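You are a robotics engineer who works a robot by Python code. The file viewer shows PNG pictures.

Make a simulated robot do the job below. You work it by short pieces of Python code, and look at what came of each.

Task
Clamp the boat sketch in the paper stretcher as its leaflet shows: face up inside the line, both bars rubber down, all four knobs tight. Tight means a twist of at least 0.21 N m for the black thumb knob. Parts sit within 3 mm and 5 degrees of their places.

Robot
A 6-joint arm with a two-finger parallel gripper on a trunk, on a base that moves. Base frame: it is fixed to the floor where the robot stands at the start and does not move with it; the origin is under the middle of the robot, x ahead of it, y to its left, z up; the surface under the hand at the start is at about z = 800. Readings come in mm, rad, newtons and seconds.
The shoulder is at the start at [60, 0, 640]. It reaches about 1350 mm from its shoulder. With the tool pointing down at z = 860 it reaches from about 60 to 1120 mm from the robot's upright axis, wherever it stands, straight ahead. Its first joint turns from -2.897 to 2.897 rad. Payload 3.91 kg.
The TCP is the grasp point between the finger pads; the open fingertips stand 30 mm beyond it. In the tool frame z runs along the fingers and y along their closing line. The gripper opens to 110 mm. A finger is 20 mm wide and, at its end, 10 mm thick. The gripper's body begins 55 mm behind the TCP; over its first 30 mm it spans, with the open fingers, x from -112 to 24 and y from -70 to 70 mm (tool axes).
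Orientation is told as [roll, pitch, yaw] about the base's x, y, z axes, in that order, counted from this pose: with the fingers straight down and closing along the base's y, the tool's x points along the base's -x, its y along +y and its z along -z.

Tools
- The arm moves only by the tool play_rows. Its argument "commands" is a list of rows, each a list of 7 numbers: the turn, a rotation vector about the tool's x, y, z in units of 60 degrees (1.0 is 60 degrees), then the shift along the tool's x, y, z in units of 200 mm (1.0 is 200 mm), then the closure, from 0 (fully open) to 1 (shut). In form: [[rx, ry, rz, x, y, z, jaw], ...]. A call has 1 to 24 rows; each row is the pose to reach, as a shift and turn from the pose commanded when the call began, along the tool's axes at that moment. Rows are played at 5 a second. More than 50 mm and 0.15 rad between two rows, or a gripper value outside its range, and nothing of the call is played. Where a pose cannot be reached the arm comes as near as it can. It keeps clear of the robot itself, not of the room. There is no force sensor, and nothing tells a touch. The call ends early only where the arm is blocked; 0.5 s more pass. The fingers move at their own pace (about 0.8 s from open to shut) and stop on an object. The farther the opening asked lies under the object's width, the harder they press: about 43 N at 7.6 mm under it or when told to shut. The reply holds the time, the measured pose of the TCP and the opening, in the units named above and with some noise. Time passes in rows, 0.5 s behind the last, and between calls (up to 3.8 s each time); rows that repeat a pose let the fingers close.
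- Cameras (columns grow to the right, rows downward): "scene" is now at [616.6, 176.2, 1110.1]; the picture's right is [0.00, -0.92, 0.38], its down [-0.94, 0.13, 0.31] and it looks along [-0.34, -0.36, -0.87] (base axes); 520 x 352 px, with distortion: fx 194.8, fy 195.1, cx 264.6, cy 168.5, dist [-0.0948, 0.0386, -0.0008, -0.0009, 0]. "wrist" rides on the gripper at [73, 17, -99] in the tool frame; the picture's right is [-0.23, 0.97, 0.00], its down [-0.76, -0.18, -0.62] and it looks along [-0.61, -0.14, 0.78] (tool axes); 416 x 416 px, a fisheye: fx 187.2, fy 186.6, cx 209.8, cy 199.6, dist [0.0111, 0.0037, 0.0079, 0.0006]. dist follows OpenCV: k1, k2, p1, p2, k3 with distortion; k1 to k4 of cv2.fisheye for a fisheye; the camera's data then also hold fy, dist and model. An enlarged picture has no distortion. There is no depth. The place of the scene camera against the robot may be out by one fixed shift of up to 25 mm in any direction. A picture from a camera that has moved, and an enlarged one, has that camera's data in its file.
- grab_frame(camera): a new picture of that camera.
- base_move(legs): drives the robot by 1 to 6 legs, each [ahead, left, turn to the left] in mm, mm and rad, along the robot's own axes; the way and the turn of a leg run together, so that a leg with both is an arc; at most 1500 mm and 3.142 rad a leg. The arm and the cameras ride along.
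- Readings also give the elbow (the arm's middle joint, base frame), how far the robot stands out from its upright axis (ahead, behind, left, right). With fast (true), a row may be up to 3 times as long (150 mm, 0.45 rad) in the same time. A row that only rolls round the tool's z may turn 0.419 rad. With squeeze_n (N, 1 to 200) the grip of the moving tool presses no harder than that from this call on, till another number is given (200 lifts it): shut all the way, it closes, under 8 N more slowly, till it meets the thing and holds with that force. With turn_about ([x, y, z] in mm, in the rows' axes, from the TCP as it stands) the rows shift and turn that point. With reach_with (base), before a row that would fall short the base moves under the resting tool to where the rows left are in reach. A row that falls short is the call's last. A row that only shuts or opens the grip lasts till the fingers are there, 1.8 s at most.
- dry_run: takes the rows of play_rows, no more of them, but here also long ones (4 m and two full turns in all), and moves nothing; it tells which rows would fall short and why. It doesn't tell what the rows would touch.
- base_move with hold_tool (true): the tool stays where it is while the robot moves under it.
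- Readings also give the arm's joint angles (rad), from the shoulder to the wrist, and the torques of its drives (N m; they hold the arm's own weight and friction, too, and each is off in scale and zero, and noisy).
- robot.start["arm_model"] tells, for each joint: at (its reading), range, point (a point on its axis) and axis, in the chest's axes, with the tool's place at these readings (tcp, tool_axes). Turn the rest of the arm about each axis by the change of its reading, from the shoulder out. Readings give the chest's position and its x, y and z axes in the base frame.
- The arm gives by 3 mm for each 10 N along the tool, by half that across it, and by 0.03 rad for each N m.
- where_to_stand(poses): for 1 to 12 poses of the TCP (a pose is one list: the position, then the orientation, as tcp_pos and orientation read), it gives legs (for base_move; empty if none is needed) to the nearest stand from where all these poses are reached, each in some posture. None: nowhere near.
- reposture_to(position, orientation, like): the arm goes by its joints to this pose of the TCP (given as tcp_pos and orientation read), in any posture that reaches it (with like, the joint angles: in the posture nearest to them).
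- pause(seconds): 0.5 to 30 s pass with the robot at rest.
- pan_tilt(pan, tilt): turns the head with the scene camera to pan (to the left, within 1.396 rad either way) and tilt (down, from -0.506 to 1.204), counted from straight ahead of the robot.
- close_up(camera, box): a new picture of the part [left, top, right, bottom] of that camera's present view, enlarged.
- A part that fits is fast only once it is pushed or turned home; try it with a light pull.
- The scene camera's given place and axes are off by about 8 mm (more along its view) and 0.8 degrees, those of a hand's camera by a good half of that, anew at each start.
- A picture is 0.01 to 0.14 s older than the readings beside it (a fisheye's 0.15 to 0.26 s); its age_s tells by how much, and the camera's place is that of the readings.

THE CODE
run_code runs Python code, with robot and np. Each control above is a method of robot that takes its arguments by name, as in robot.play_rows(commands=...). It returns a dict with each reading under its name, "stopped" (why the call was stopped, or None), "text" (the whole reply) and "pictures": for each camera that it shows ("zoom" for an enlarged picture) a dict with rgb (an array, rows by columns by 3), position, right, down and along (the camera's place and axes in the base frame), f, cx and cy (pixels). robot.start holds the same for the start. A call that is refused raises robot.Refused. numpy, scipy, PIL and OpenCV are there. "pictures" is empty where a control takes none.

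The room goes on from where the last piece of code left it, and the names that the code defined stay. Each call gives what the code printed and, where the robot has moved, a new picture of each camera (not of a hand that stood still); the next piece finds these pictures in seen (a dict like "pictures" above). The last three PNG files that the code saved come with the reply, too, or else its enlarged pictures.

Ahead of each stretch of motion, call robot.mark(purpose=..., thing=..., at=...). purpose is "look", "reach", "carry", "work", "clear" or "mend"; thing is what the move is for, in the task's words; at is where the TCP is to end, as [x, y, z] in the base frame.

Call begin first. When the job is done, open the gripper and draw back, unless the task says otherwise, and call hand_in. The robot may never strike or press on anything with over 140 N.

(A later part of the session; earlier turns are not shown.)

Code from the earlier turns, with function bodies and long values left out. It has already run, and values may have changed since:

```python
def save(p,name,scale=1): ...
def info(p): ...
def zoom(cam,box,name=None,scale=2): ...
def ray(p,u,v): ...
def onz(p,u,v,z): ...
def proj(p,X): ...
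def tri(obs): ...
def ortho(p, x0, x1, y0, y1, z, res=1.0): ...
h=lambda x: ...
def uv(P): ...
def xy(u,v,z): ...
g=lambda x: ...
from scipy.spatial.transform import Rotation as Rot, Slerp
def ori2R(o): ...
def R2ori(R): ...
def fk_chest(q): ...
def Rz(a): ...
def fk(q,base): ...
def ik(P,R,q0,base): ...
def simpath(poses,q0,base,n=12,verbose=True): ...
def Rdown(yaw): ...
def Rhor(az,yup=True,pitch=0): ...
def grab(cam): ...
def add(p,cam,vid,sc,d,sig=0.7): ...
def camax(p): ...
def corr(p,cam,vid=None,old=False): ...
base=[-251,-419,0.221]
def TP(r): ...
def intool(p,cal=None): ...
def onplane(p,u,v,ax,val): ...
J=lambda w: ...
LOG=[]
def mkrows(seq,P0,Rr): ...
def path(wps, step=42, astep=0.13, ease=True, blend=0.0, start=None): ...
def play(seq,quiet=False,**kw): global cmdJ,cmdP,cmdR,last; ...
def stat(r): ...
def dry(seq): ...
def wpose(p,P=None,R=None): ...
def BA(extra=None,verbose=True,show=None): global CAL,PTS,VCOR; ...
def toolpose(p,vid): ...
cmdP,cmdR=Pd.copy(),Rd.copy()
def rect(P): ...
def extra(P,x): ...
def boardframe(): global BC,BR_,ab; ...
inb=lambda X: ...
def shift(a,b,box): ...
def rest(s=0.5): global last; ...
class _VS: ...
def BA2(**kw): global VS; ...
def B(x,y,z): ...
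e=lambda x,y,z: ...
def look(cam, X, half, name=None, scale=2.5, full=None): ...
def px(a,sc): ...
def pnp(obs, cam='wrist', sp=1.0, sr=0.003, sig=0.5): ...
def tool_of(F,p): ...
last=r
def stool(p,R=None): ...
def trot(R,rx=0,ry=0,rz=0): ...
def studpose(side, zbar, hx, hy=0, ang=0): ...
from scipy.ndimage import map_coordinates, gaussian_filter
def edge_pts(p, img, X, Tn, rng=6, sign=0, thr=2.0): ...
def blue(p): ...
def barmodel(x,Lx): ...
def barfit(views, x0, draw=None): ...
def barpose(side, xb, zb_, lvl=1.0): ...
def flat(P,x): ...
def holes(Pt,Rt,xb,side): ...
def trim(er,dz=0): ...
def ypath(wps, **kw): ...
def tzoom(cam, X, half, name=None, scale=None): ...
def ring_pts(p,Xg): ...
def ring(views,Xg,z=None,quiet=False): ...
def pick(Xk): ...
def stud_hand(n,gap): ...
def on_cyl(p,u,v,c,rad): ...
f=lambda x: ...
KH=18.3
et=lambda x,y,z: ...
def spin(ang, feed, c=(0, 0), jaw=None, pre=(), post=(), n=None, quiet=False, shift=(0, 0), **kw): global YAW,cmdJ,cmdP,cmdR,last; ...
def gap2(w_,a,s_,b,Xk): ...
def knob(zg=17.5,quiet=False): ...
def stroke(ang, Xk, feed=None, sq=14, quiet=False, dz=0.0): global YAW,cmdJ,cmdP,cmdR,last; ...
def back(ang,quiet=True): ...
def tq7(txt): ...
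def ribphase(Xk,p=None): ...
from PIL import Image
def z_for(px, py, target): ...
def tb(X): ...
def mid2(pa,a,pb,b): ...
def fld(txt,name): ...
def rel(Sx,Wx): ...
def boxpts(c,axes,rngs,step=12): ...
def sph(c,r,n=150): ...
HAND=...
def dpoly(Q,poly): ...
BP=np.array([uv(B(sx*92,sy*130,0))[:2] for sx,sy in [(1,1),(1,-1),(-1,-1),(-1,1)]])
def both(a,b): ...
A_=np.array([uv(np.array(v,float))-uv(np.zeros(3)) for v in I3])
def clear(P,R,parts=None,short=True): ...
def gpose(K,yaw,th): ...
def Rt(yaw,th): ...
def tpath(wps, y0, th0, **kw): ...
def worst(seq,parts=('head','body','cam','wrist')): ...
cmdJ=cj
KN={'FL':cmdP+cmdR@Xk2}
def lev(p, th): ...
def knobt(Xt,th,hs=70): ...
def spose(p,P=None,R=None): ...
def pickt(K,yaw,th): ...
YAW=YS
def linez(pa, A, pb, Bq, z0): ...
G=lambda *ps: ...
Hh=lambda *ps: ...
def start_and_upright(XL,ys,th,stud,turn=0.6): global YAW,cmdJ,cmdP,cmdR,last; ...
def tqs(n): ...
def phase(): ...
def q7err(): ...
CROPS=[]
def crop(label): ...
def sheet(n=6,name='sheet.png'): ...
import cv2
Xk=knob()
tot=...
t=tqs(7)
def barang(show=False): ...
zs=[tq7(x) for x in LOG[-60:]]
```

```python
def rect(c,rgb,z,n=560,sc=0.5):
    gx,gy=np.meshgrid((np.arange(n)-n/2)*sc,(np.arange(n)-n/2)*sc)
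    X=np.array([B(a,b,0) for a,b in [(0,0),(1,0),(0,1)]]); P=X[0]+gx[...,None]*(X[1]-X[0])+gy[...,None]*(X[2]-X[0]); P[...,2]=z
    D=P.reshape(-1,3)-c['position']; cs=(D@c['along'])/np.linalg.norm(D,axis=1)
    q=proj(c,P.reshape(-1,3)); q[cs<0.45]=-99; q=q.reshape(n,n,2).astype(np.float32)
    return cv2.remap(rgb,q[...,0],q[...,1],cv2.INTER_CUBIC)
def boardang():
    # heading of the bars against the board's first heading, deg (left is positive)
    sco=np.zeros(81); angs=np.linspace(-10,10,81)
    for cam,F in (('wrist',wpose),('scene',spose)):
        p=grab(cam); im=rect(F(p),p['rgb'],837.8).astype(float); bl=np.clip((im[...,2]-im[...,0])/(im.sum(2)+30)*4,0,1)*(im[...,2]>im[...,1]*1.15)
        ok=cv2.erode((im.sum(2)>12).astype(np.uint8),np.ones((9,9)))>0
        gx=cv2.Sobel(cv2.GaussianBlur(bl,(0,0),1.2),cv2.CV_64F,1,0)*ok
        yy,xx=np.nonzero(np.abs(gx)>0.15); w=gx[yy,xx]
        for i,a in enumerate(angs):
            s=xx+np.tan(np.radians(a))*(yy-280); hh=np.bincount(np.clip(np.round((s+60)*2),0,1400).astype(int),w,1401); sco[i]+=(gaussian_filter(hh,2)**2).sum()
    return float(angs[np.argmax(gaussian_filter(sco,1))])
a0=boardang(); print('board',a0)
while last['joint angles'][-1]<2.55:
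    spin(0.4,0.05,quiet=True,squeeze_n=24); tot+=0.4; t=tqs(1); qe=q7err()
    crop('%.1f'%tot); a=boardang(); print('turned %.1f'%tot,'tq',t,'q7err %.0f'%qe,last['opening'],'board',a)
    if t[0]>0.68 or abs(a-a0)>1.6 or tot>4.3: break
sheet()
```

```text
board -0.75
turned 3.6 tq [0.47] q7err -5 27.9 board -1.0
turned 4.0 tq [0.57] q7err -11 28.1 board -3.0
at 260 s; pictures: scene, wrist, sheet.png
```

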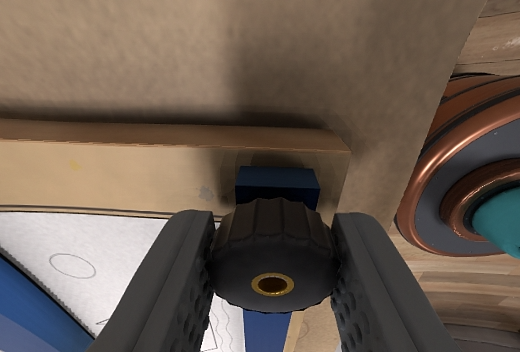

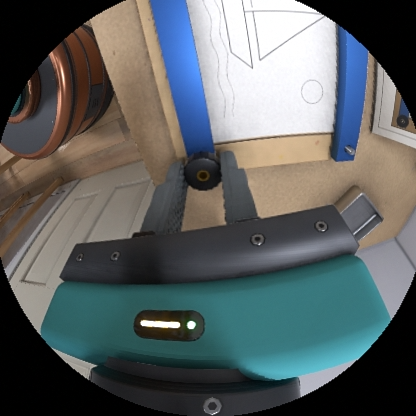

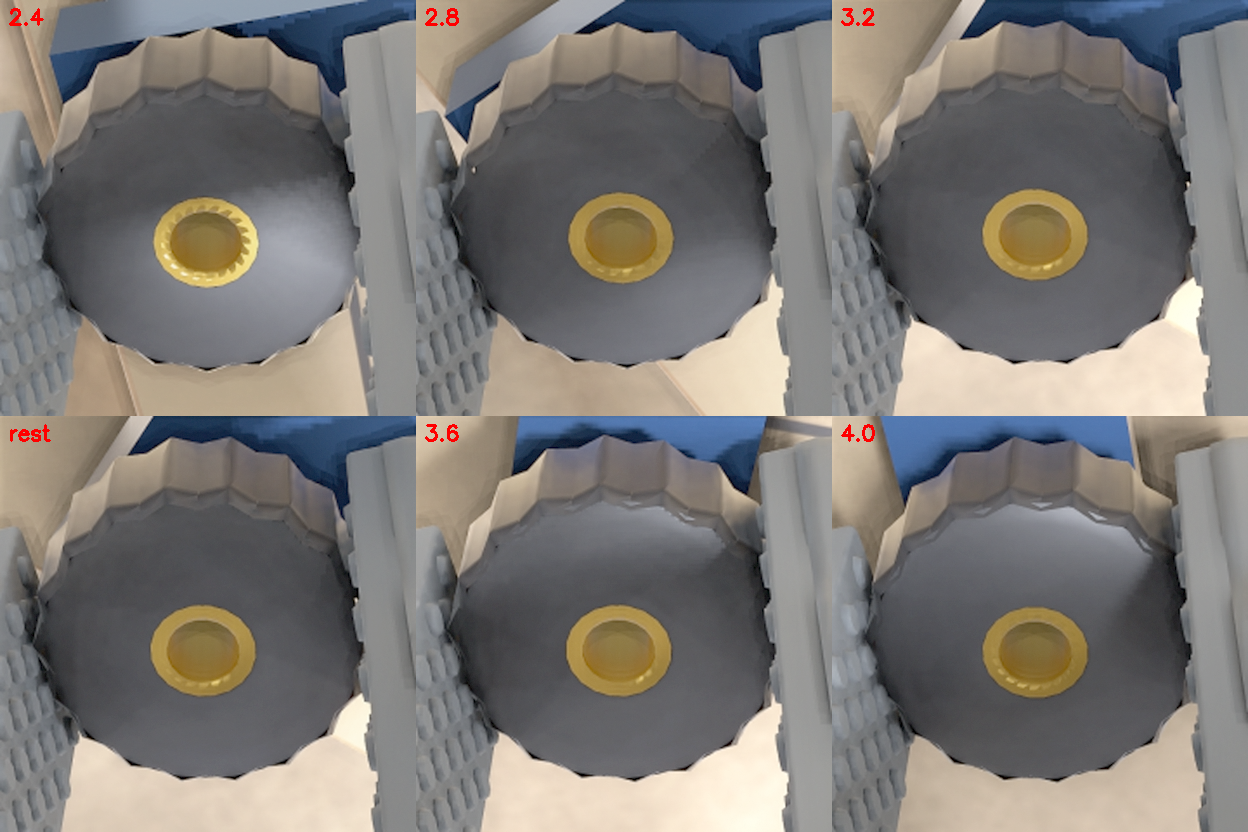

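```python
Xk=knob(); print(last['joint torques'])
robot.mark(purpose='work',thing='black thumb knob',at=(cmdP-[0,0,0.2]).tolist())
Pc=cmdP.copy()
r=play([(Pc-[0,0,1.5],cmdR.copy(),1.0),(Pc-[0,0,5],cmdR.copy(),1.0)],squeeze_n=200); PRESS=5
Xk=knob(); a0=boardang(); print('board',a0); crop('press')
for i in range(2):
    spin(0.35,0.05,c=Xk[:2],n=2,quiet=True); tot+=0.35; t=tqs(1); qe=q7err(); tj=last['joint torques']
    crop('%.2f'%tot); a=boardang(); print('turned %.2f'%tot,'tq',t,'q7err %.0f'%qe,last['opening'],'board',a,tj)
    if t[0]>0.72 or abs(a-a0)>0.9: break
print(tqs(4))
sheet(3)
```

```text
ring [ 0.21 -0.07 17.32] r [4.55 4.62] res 0.022
[4.61, -25.36, -1.48, -17.67, -0.6, 0.19, 0.57]
t 261.1 tcp [ 354.24 -689.96  872.6 ] err [-1.08  0.5   4.14] rot err mrad [ 1.23 -1.87  2.84] open 27.7 q [0.522, 0.199, 0.0, 1.698, 0.002, 1.241, 1.147] tq [0.93, -21.1, -1.6, -12.56, -0.46, 0.39, 0.53]
ring [ 0.2  -0.03 17.28] r [4.54 4.62] res 0.051
board -1.0
turned 4.35 tq [0.65] q7err -14 27.7 board -2.75 [2.55, -19.73, -1.18, -11.99, -0.45, -0.15, 0.65]
[0.65, 0.55, 0.51, 0.36]
at 263 s; pictures: scene, wrist, sheet.png
```

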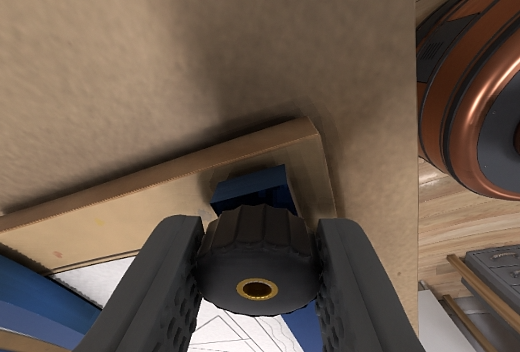

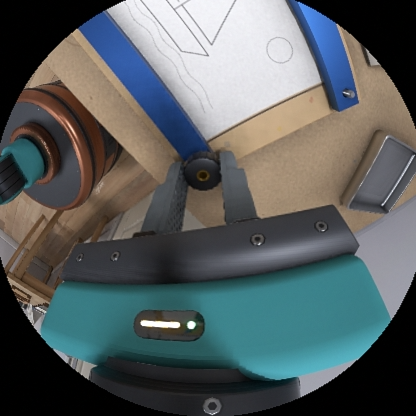

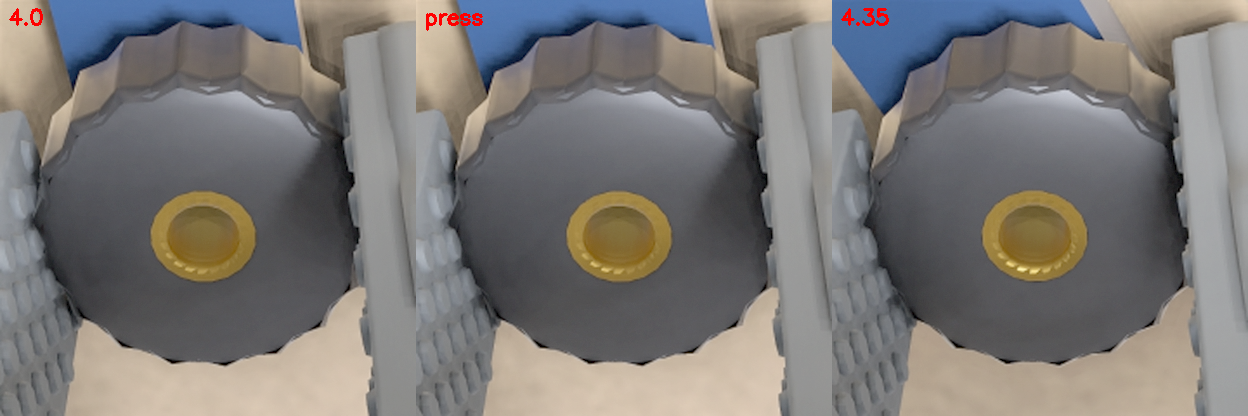

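```python
a0=boardang(); print('board at rest',a0)
if abs(a0)<1.8:
    Xk=knob()
    spin(0.35,0.05,c=Xk[:2],n=2,quiet=True); tot+=0.35; qe=q7err(); t=tqs(2)
    crop('%.2f'%tot); a=boardang(); print('turned %.2f'%tot,'tq',t,'q7err %.0f'%qe,last['opening'],'board',a)
sheet(3); barang()
```

```text
board at rest -0.75
ring [ 0.35 -0.02 17.21] r [4.53 4.65] res 0.070
turned 4.70 tq [0.74, 0.49] q7err -20 27.7 board -1.25
at 265 s; pictures: scene, wrist, sheet.png, top.png
```

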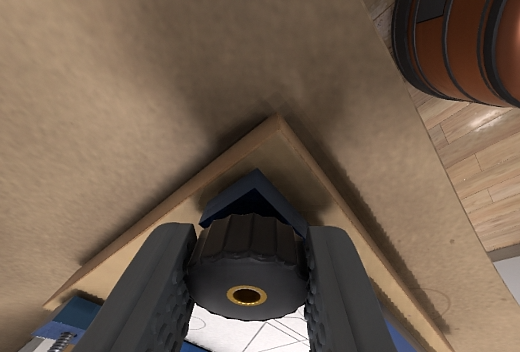

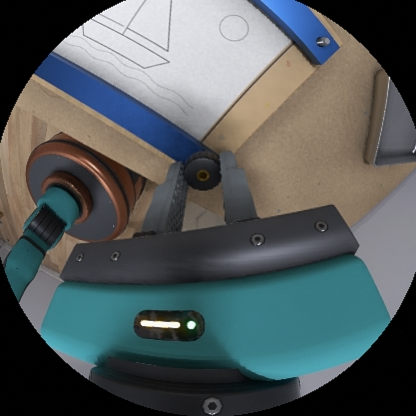

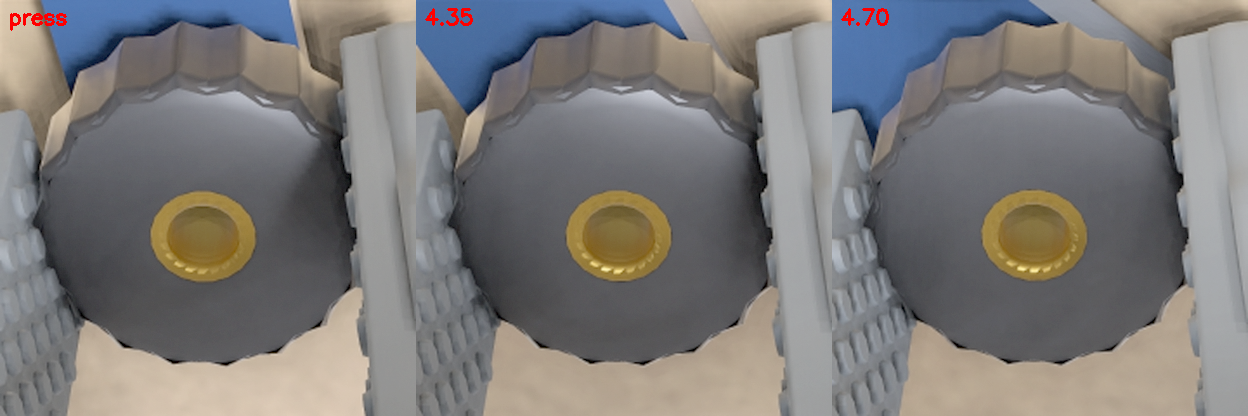

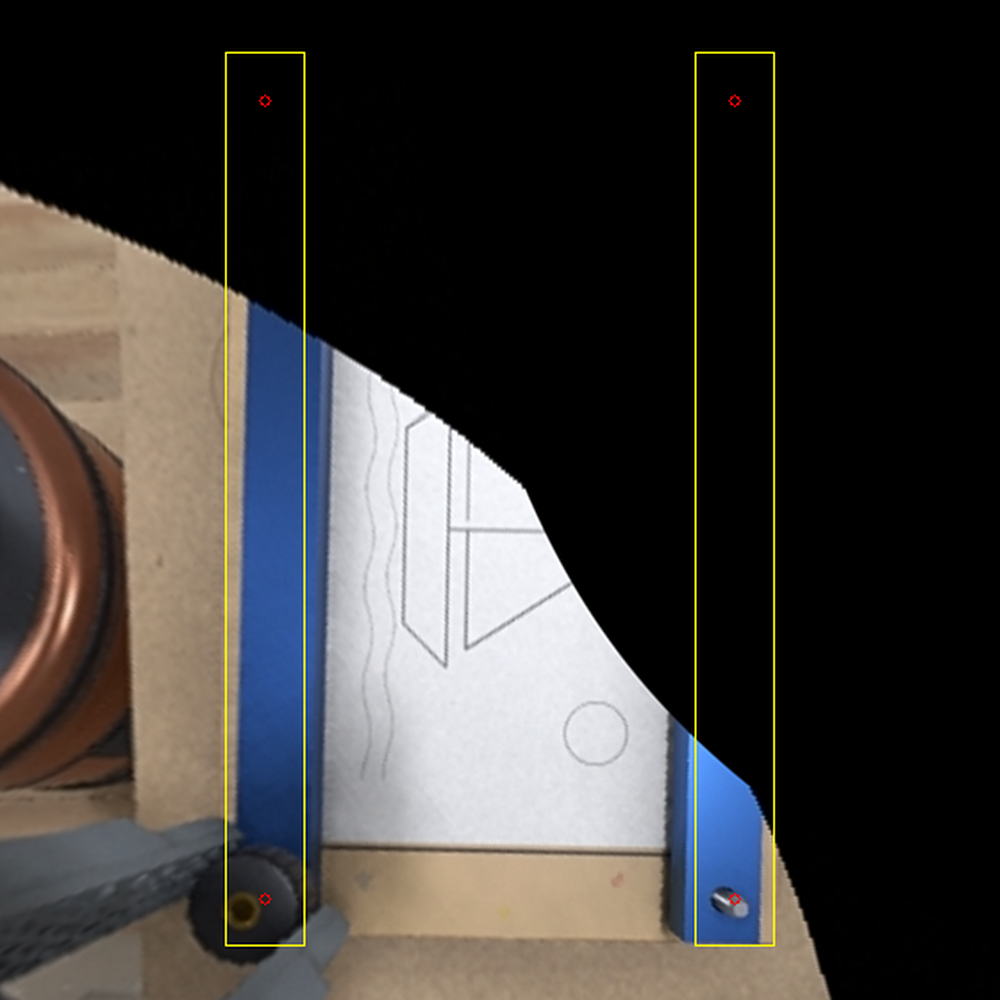

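```python
WU,WV=758,-990
TR=np.array([(616,-843),(540,-765),(463,-843),(542,-918)],float)
print('k4',uv(PTS['k4']))
res=[]
for thd in (24,28,32,36,40):
    for yw_ in np.arange(0.2,1.31,0.1):
        P,R=gpose(PTS['k4'],yw_,np.radians(thd)); c=clear(P,R,parts=('head','body','cam','wrist')); res.append((c[0][1],thd,round(yw_,2),c))
for x in sorted(res,key=lambda t:-t[0])[:8]: print(x)
```

```text
k4 [ 689.5  -759.53  818.5 ]
(7, 36, np.float64(0.6), [('head-leaf', 7), ('body-leaf', 9), ('cam-tray', 11), ('head-back', 20)])
(6, 32, np.float64(0.6), [('head-leaf', 6), ('body-leaf', 6), ('head-back', 17), ('cam-tray', 20)])
(6, 36, np.float64(0.7), [('head-leaf', 6), ('cam-tray', 11), ('body-leaf', 14), ('head-back', 18)])
(5, 32, np.float64(1.3), [('wrist-right', 5), ('head-leaf', 5), ('head-back', 16), ('body-back', 19)])
(5, 36, np.float64(0.8), [('head-leaf', 5), ('cam-tray', 11), ('head-back', 16), ('body-leaf', 20)])
(5, 36, np.float64(1.1), [('head-leaf', 5), ('wrist-right', 8), ('cam-tray', 11), ('head-back', 16)])
(4, 32, np.float64(0.7), [('head-leaf', 4), ('body-leaf', 11), ('head-back', 15), ('cam-tray', 20)])
(4, 32, np.float64(1.2), [('head-leaf', 4), ('wrist-right', 13), ('head-back', 15), ('cam-tray', 20)])
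at 265 s; pictures: none, as the robot has not moved
```

```python
TH=np.radians(33); YK=0.7
Pg4,Rg4=gpose(PTS['k4'],YK,TH); H4=Pg4-Rg4[:,2]*30+xy(0,-14,28)-xy(0,0,0)
print(uv(H4),clear(H4,Rg4,('head','body','cam','wrist')))
P0=cmdP+[0,0,PRESS-0.5]; y0=YAW; print(y0)
cp,cj=cmdP,cmdJ; cmdP,cmdJ=P0,J(44)
sq=tpath([(P0+[0,0,42],y0+0.25,0,J(44)),(xy(440,-760,935),-1.0,0.12,J(44)),(xy(590,-815,920),0.2,0.42,J(44)),(H4,YK,TH,J(44))],y0,0); cmdP,cmdJ=cp,cj
seq=[(P0,cmdR.copy(),1.0),(P0,cmdR.copy(),J(44))]+sq
print(len(seq),worst(seq[4:]),dry(seq))
q=simpath([(P,R) for P,R,j in seq[3::4]]+[(H4,Rg4),(Pg4,Rg4)],last['joint angles'],base,n=4)
```

```text
[ 663.74 -788.28  887.21] [('head-leaf', 27), ('head-back', 30), ('body-leaf', 34), ('wrist-right', 51)]
-2.151840958259796
24 (27, 'head-leaf', 19) every row is in reach
[ 357. -692.  905.] [0.53, 0.2, 0.0, 1.64, -0.0, 1.3, 1.63] err 0.0 margin 0.71 step 0.05 min|q6| 1.26
[ 405. -731.  927.] [0.53, 0.28, 0.0, 1.49, -0.06, 1.33, 1.08] err 0.0 margin 0.67 step 0.14 min|q6| 1.31
[ 463. -769.  933.] [0.53, 0.36, 0.0, 1.37, -0.08, 1.26, 0.52] err 0.0 margin 0.69 step 0.14 min|q6| 1.26
[ 533. -794.  926.] [0.54, 0.44, 0.0, 1.28, 0.02, 1.12, -0.06] err 0.0 margin 0.79 step 0.15 min|q6| 1.12
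[ 604. -809.  914.] [0.57, 0.56, 0.0, 1.13, 0.3, 1.1, -0.73] err 0.0 margin 0.90 step 0.17 min|q6| 1.08
[ 664. -788.  887.] [0.56, 0.68, 0.0, 1.0, 0.53, 1.2, -1.17] err 0.0 margin 0.81 step 0.12 min|q6| 1.12
[ 664. -788.  887.] [0.56, 0.68, 0.0, 1.0, 0.53, 1.2, -1.17] err 0.0 margin 0.81 step 0.00 min|q6| 1.20
[ 678. -766.  834.] [0.54, 0.69, 0.0, 1.07, 0.54, 1.11, -1.2] err 0.0 margin 0.83 step 0.02 min|q6| 1.11
at 265 s; pictures: scene, wrist
```

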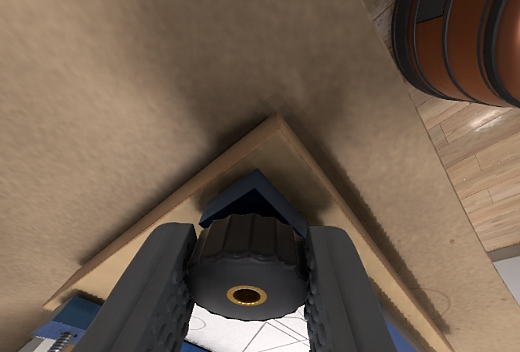

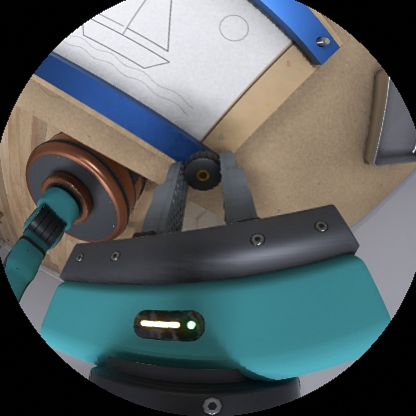

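```python
KN['NR']=P0-[0,0,17.3]
robot.mark(purpose='reach',thing='black thumb knob',at=H4.tolist())
r=play(seq,squeeze_n=200); YAW=YK
rest()
W=grab('wrist'); S=grab('scene'); W4,S4,P4,R4=W,S,cmdP.copy(),cmdR.copy()
save(W,'a.png',2.5); save(S,'b.png',2)
Xt=cmdR.T@(PTS['k4']-cmdP); print(Xt)
XL=knobt(Xt,TH,50); K4=cmdP+Rdown(YK)@XL; print('knob',uv(K4),uv(PTS['k4']))
```

```text
t 270.4 tcp [ 663.13 -788.88  887.3 ] err [-0.61 -0.6   0.09] rot err mrad [-3.19  1.18 -1.09] open 43.6 q [0.562, 0.667, 0.0, 1.011, 0.527, 1.192, -1.173] tq [-0.86, -44.07, -0.84, -18.1, 0.39, -0.21, 0.38]
[ 6.69 12.15 77.58]
ring [-36.89  11.84  67.89] r [4.42 4.45] res 0.044
knob [ 689.86 -759.67  819.31] [ 689.5  -759.53  818.5 ]
at 271 s; pictures: scene, wrist, a.png, b.png
```

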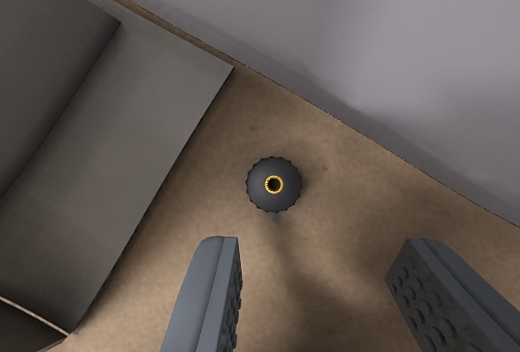

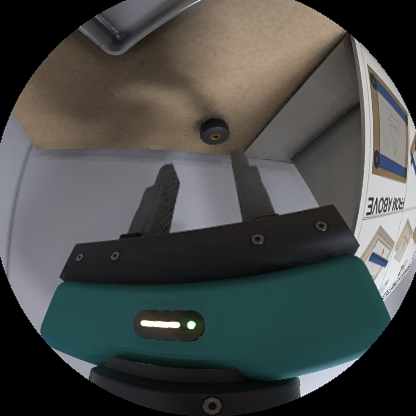

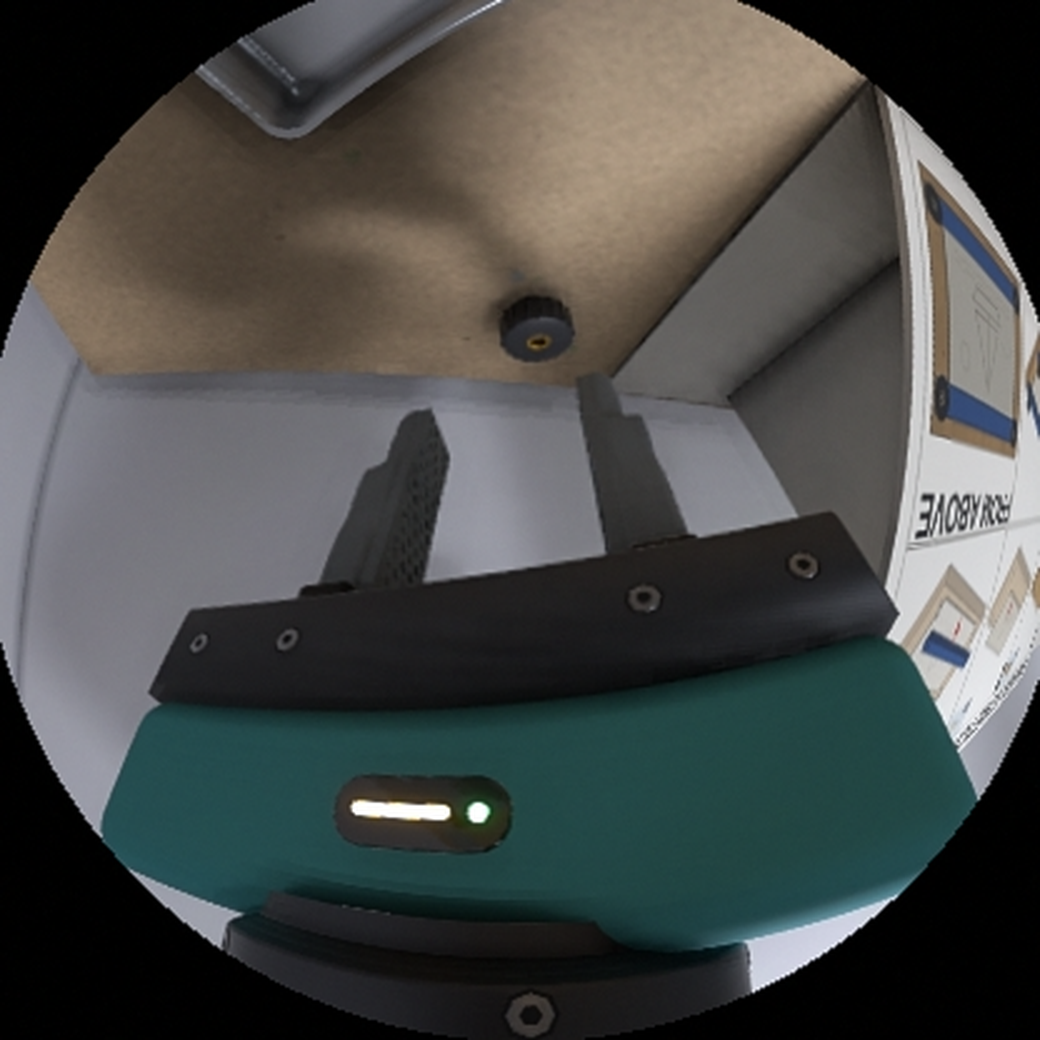

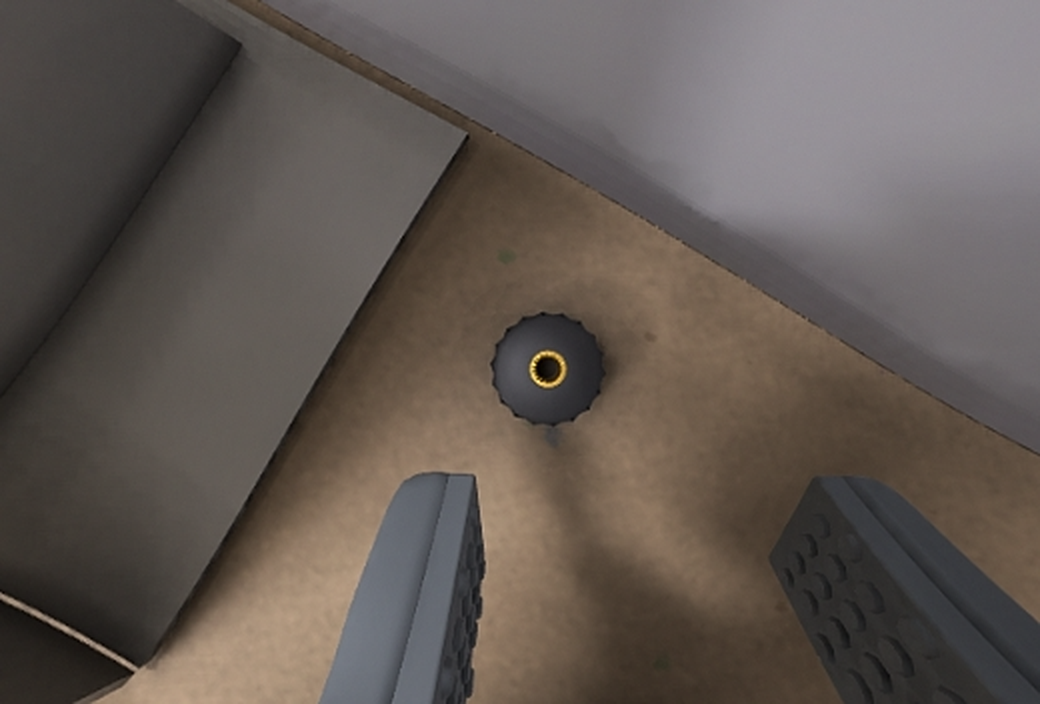

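```python
cw=wpose(W); cs=spose(S); zt=K4[2]-KH
for a in [(468,135),(145,665),(241,45),(2,395)]: print('base',uv(onz(cs,h(a[0]),h(a[1]),zt+2)))
print('base w',uv(onz(cw,g(866),g(80),zt+2)),uv(onz(cw,g(615),g(373),zt+2)),'gusset',uv(onz(cw,g(728),g(402),zt+2)))
def onleaf(c,u,v):
    o,d=ray(c,u,v); o=uv(o); d=d@A_; t=(549+0.568*(o[2]-805)-o[0])/(d[0]-0.568*d[2]); return o+t*d
for a in [(878,95),(903,250),(908,400),(893,590)]: print('edge',onleaf(cw,g(a[0]),g(a[1])))
print('tray',uv(onz(cw,g(292),g(138),826)),uv(onz(cw,g(500),g(3),826)))
VE=-703
def clear(P,R,parts=None,short=True):
    out={}
    for n,pt in HAND.items():
        if parts and n not in parts: continue
        U=(P+pt@R.T)@A_+uv(np.zeros(3)); s=(549+0.568*(U[:,2]-805)-U[:,0])*0.87
        ds={'back':WU-U[:,0],'right':U[:,1]-WV,'table':U[:,2]-800.7,
            'leaf':both(both(np.abs(s+3)-3,VE-U[:,1]),U[:,2]-1070),'gusset':both(s,-650-U[:,1]),
            'tray':both(dpoly(U[:,:2],TR),U[:,2]-828),'board':both(dpoly(U[:,:2],BP),U[:,2]-825)}
        for k,d in ds.items(): out[n+'-'+k]=float(d.min())
    o=sorted(out.items(),key=lambda t:t[1]); return [(k,round(v)) for k,v in o[:4]] if short else out
res=[]
for thd in (30,33,35):
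    for yw_ in np.arange(0.6,1.11,0.1):
        P,R=gpose(K4,yw_,np.radians(thd)); c=clear(P,R,parts=('head','body','cam','wrist')); res.append((c[0][1],thd,round(yw_,2),c))
for x in sorted(res,key=lambda t:-t[0])[:8]: print(x)
```

```text
base [ 739.75 -701.12  803.01]
base [ 549.67 -700.93  803.01]
base [ 729.81 -616.88  803.01]
base [ 594.11 -616.47  803.01]
base w [ 551.73 -703.23  803.01] [ 724.39 -703.2   803.01] gusset [ 736.09 -612.68  803.01]
edge [ 553.01 -704.36  812.06]
edge [ 578.22 -703.99  856.44]
edge [ 598.07 -702.93  891.39]
edge [ 623.3  -695.44  935.8 ]
tray [ 612.46 -847.93  826.  ] [ 575.52 -810.16  826.  ]
(15, 33, np.float64(0.6), [('body-leaf', 15), ('head-back', 17), ('cam-tray', 18), ('head-leaf', 28)])
(15, 33, np.float64(0.7), [('head-back', 15), ('cam-tray', 18), ('body-leaf', 19), ('head-leaf', 29)])
(14, 30, np.float64(0.7), [('head-back', 14), ('body-leaf', 18), ('cam-tray', 25), ('head-leaf', 29)])
(14, 33, np.float64(0.8), [('head-back', 14), ('cam-tray', 18), ('body-leaf', 24), ('head-leaf', 28)])
(14, 33, np.float64(0.9), [('head-back', 14), ('cam-tray', 18), ('head-leaf', 28), ('body-leaf', 29)])
(14, 33, np.float64(1.1), [('head-back', 14), ('cam-tray', 18), ('wrist-right', 19), ('head-leaf', 24)])
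(14, 35, np.float64(0.6), [('cam-tray', 14), ('body-leaf', 15), ('head-back', 19), ('head-leaf', 29)])
(14, 35, np.float64(0.7), [('cam-tray', 14), ('head-back', 17), ('body-leaf', 20), ('head-leaf', 29)])
at 271 s; pictures: none, as the robot has not moved
```

```python
Pk,Rk=gpose(K4,YK,TH); D=cmdP-Pk; Dl=Rk[:,1]*(Rk[:,1]@D); Dn=D-Dl
sq=[(Pk+0.68*Dn+0.45*Dl,Rk,J(44)),(Pk+0.33*Dn,Rk,J(42)),(Pk+0.09*Dn,Rk,J(39)),(Pk,Rk,J(38)),(Pk,Rk,1.0)]
print(worst(sq)); assert worst(sq)[0]>=14
robot.mark(purpose='reach',thing='black thumb knob',at=Pk.tolist())
r=play(sq); assert 26<r['opening']<31.5
rest(); W=grab('wrist'); S=grab('scene')
M=Rot.from_rotvec([0,-TH,0]).as_matrix()
Xt=cmdR.T@(K4-cmdP); print(M@Xt); XL=knobt(Xt,TH)
YS=0.6; Hs=PTS['tFR']+[0,0,20+KH]-Rdown(YS)@XL
sq=tpath([(Pk+0.6*Dn+Dl,YK,TH,1.0),(xy(620,-800,905),YK,TH,1.0),(xy(500,-745,915),YS,TH,1.0),(Hs,YS,TH,1.0)],YK,TH)
print(len(sq),worst(sq),[clear(P,R)[0] for P,R,j in sq],dry(sq))
```

```text
(15, 'head-back', 3)
t 272.6 tcp [ 676.73 -766.05  835.1 ] err [-1.55  0.26  0.24] rot err mrad [-1.26  4.11 -3.91] open 27.6 q [0.532, 0.679, 0.0, 1.084, 0.541, 1.108, -1.19] tq [-0.25, -45.17, -1.19, -18.62, 0.16, -0.11, 0.49]
[-13.34   0.    15.55]
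ring [-13.36  -0.08  16.21] r [4.29 4.64] res 0.028
8 (20, 'head-back', 0) [('head-back', 20), ('head-leaf', 30), ('head-leaf', 29), ('head-leaf', 23), ('head-leaf', 46), ('head-leaf', 63), ('fing-board', 61), ('fing-board', 57)] every row is in reach
at 273 s; pictures: scene, wrist, 641_zoom.png, 642_zoom.png
```

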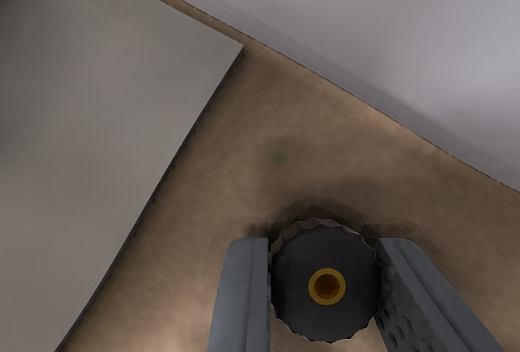

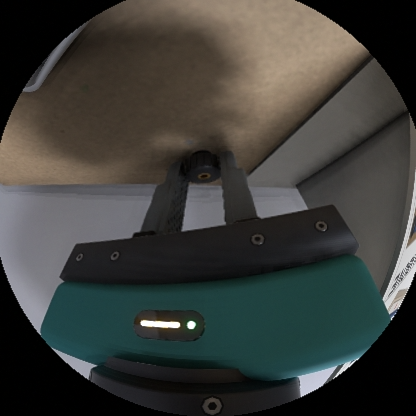

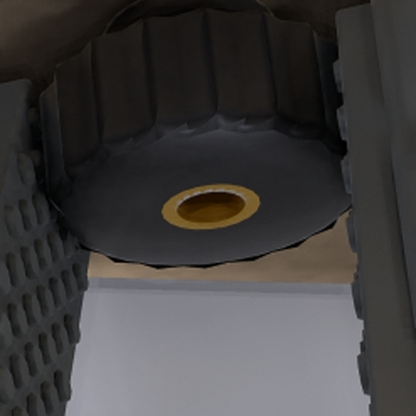

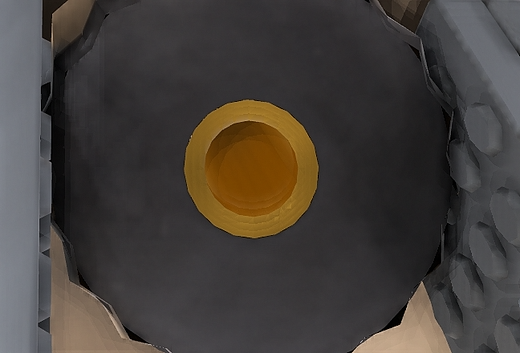

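```python
sq=tpath([(Pk+0.6*Dn+Dl,YK,TH,1.0),(xy(615,-808,905),YK,TH,1.0),(xy(505,-760,915),YS,TH,1.0),(Hs,YS,TH,1.0)],YK,TH)
print(worst(sq[1:]))
robot.mark(purpose='carry',thing='black thumb knob',at=Hs.tolist())
r=play(sq); YAW=YS
rest(); W=grab('wrist'); S=grab('scene')
XL=knobt(M.T@XL,TH)
Tt=cmdR.T@(PTS['tFR']-cmdP); print(M@Tt)
w1=lev(tzoom('wrist',Tt,34,'a.png'),TH); s1=lev(tzoom('scene',Tt+[0,15,0],130,'b.png'),TH)
```

```text
(33, 'head-leaf', 2)
t 275.3 tcp [ 475.39 -702.83  899.  ] err [ 1.09  1.51 -1.  ] rot err mrad [ 1.84 -1.21  0.55] open 27.6 q [0.581, 0.272, 0.0, 1.613, 0.571, 0.977, -1.22] tq [0.22, -30.32, -0.97, -17.61, 0.34, -0.1, 0.26]
ring [-13.42  -0.08  16.16] r [4.36 4.62] res 0.018
[-13.36  -0.08  54.51]
at 276 s; pictures: scene, wrist, a.png, b.png
```

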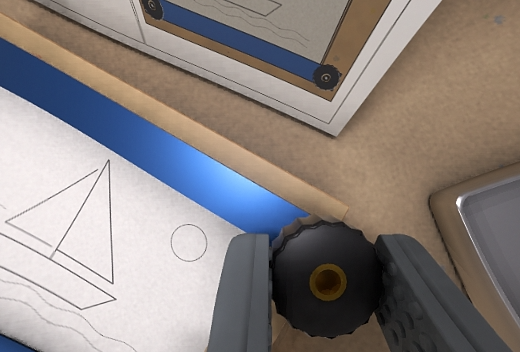

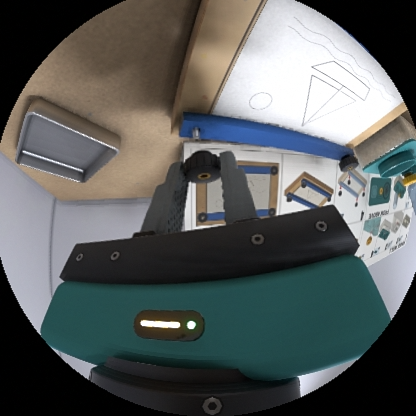

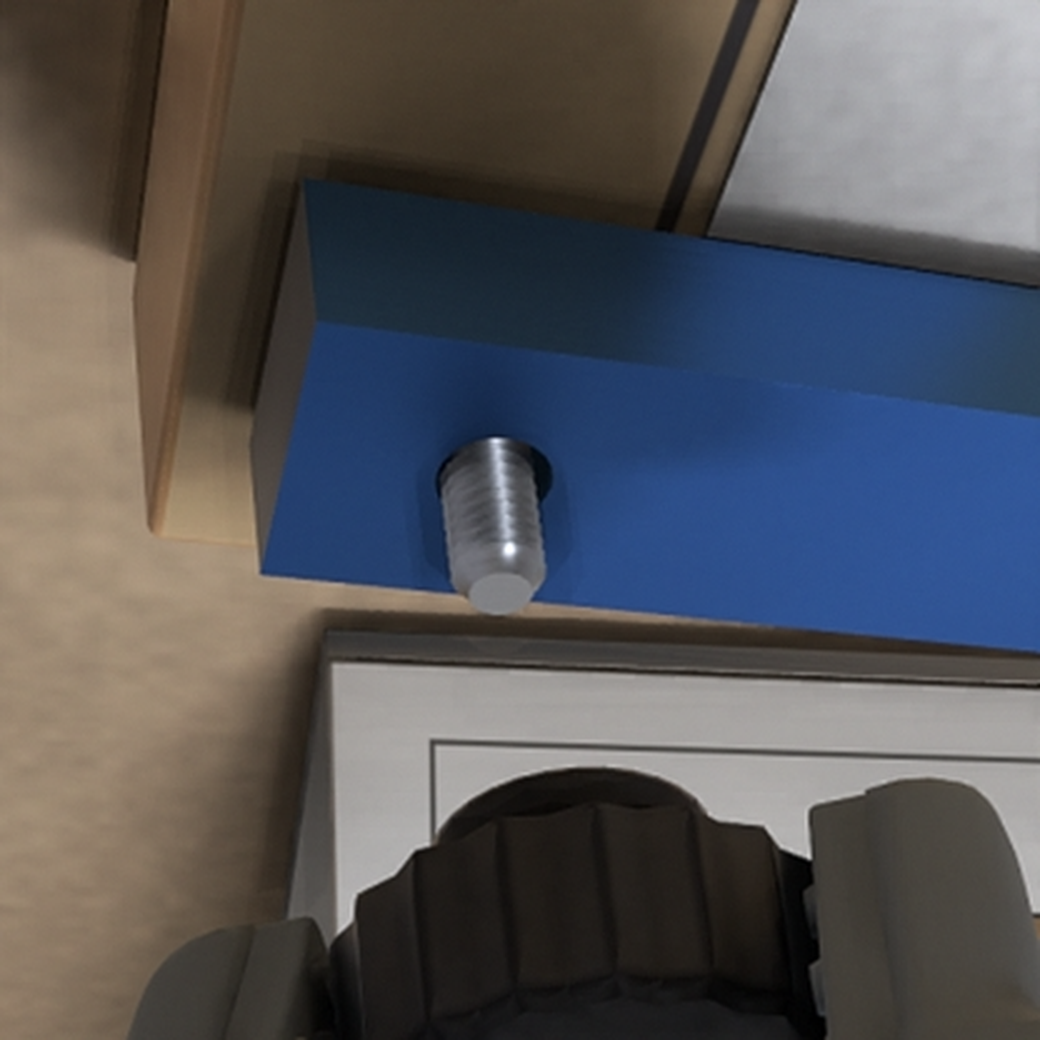

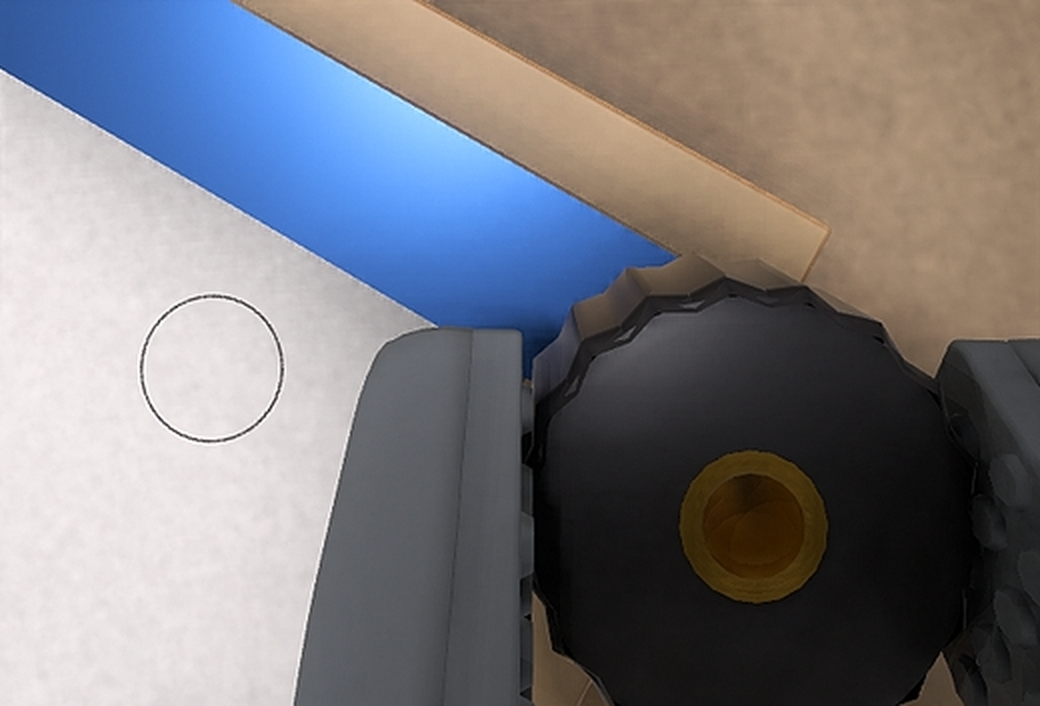

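```python
zb,rs=linez(w1,G((261,573),(1038,651)),s1,Hh((236,3),(676,257)),62.); print('far edge',zb,rs)
zb2,rs=linez(w1,G((316,321),(1038,416)),s1,Hh((2,69),(436,326)),62.); print('near edge',zb2,rs)
zb=(zb+zb2)/2; CN=onplane(w1,g(316),g(321),2,zb); T=onplane(w1,g(499),g(592),2,zb-7.8)
print('width',np.linalg.norm(CN-onplane(w1,g(261),g(573),2,zb)),'hole',onplane(w1,g(494),g(478),2,zb),'tip',T,'knob',XL)
off=T-CN; RL=Rdown(YS); Pc,Rc=cmdP.copy(),cmdR.copy()
d=np.array([T[0]-XL[0],T[1]-XL[1],0]); dz=T[2]-(XL[2]+KH)-2.0; assert np.linalg.norm(d)<6 and 12<dz<22
r=play([(Pc+RL@(d+[0,0,dz*0.55]),Rc,1.0),(Pc+RL@(d+[0,0,dz]),Rc,1.0)])
rest(); W=grab('wrist'); S=grab('scene')
XL=knobt(M.T@XL,TH)
Tt=M.T@(T-d-[0,0,dz])
w1=lev(tzoom('wrist',Tt,34,'a.png'),TH); s1=lev(tzoom('scene',Tt+[0,15,0],130,'b.png'),TH)
```

```text
far edge 60.14546117103804 [-0.1  0.1]
near edge 60.051681404274674 [-0.2  0.2]
width 21.630768149130727 hole [-11.17  -1.77  60.1 ] tip [-11.89  -2.44  52.3 ] knob [-13.42  -0.08  16.16]
t 276.7 tcp [ 473.23 -706.91  881.7 ] err [-0.63  0.21 -2.47] rot err mrad [ 1.84 -1.21  0.55] open 27.6 q [0.585, 0.279, 0.0, 1.632, 0.583, 0.96, -1.243] tq [0.51, -30.97, -0.71, -17.7, 0.32, -0.13, 0.33]
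ring [-13.41  -0.08  16.17] r [4.37 4.62] res 0.023
at 277 s; pictures: scene, wrist, a.png, b.png
```

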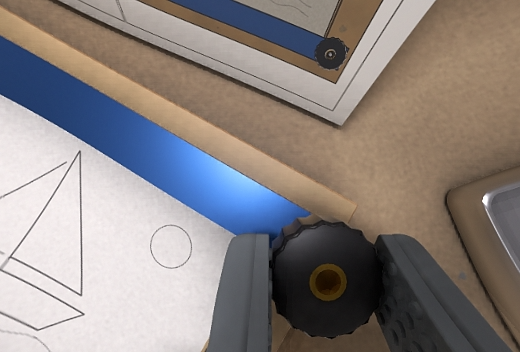

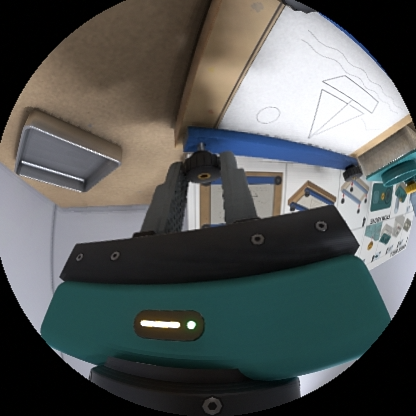

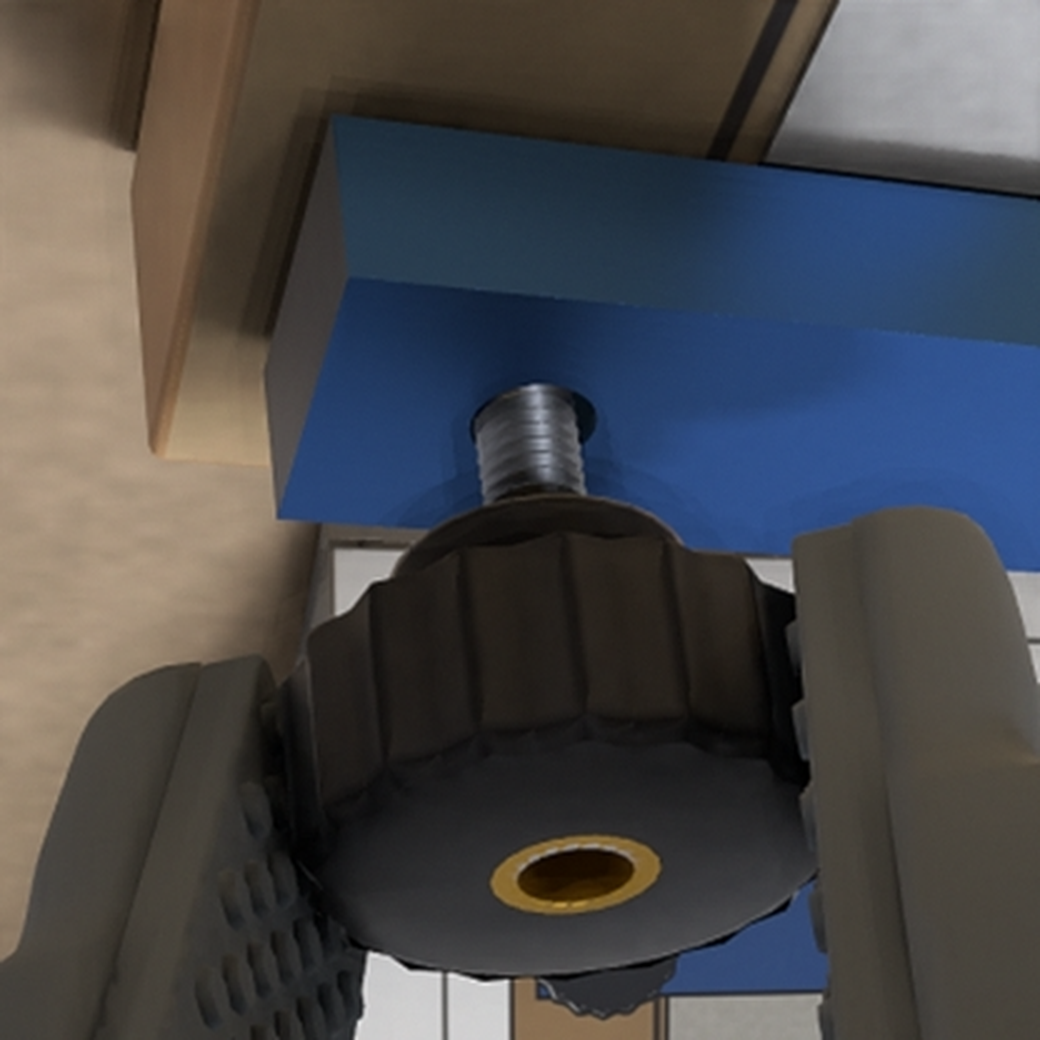

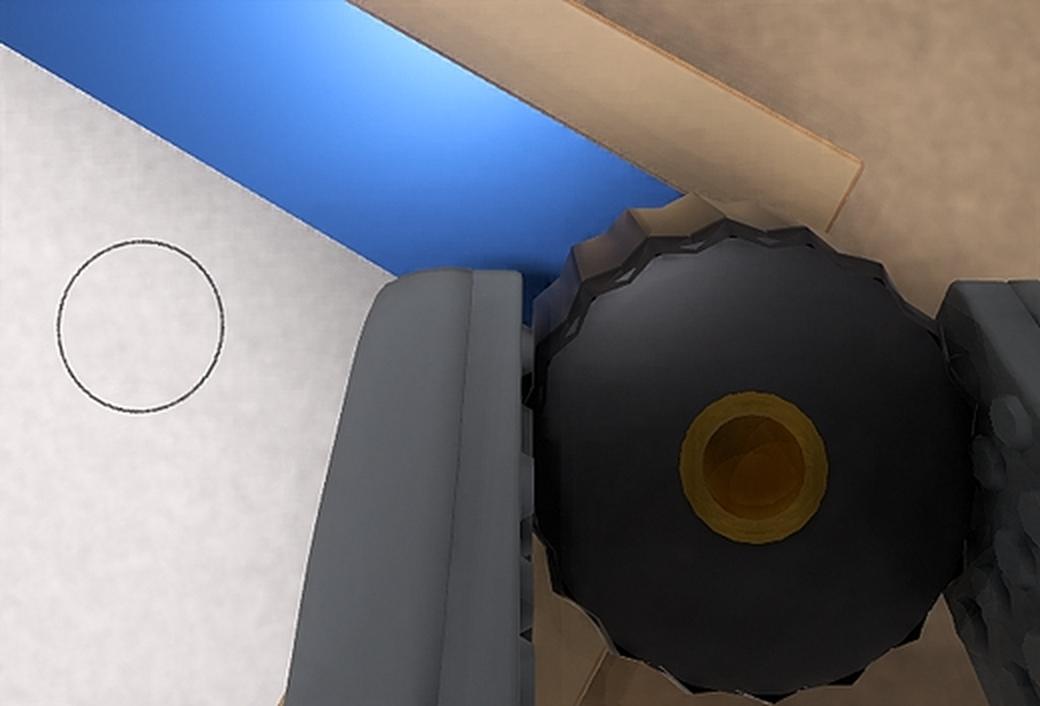

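```python
zb,rs=linez(w1,G((349,277),(1038,346)),s1,Hh((2,46),(396,276)),45.); print('near edge',zb,rs)
zb2,rs=linez(w1,G((277,518),(1038,571)),s1,Hh((351,3),(682,193)),45.); print('far edge',zb2,rs)
zb=(zb+zb2)/2; CN1=onplane(w1,g(349),g(277),2,zb); T1=CN1+off; gp=zb-XL[2]-KH; print('tip',T1,'knob',XL,'gap',gp)
d=np.array([T1[0]-XL[0],T1[1]-XL[1],0]); assert np.linalg.norm(d)<1.6
Pc=cmdP.copy(); dz=gp-2.5
r=play([(Pc+RL@(d+[0,0,dz*0.3]),Rc,1.0),(Pc+RL@(d+[0,0,dz*0.72]),Rc,1.0),(Pc+RL@(d+[0,0,dz]),Rc,1.0)])
rest(); W=grab('wrist'); S=grab('scene')
XL=knobt(M.T@XL,TH)
Tt=M.T@(T1-d-[0,0,dz-6])
w1=lev(tzoom('wrist',Tt,34,'a.png'),TH); s1=lev(tzoom('scene',Tt+[0,15,0],130,'b.png'),TH)
```

```text
near edge 45.028680999412856 [ 0.02 -0.02]
far edge 45.272373007749756 [-0.12  0.12]
tip [-14.85  -0.1   37.35] knob [-13.41  -0.08  16.17] gap 10.67563977857873
t 278.0 tcp [ 475.05 -705.31  875.6 ] err [-0.14  1.24 -0.39] rot err mrad [-0.54  0.79  1.  ] open 27.6 q [0.583, 0.284, 0.0, 1.637, 0.585, 0.949, -1.248] tq [1.91, -29.47, -1.28, -16.36, 0.07, -0.17, 0.41]
ring [-13.41  -0.07  16.18] r [4.36 4.63] res 0.017
at 279 s; pictures: scene, wrist, a.png, b.png
```

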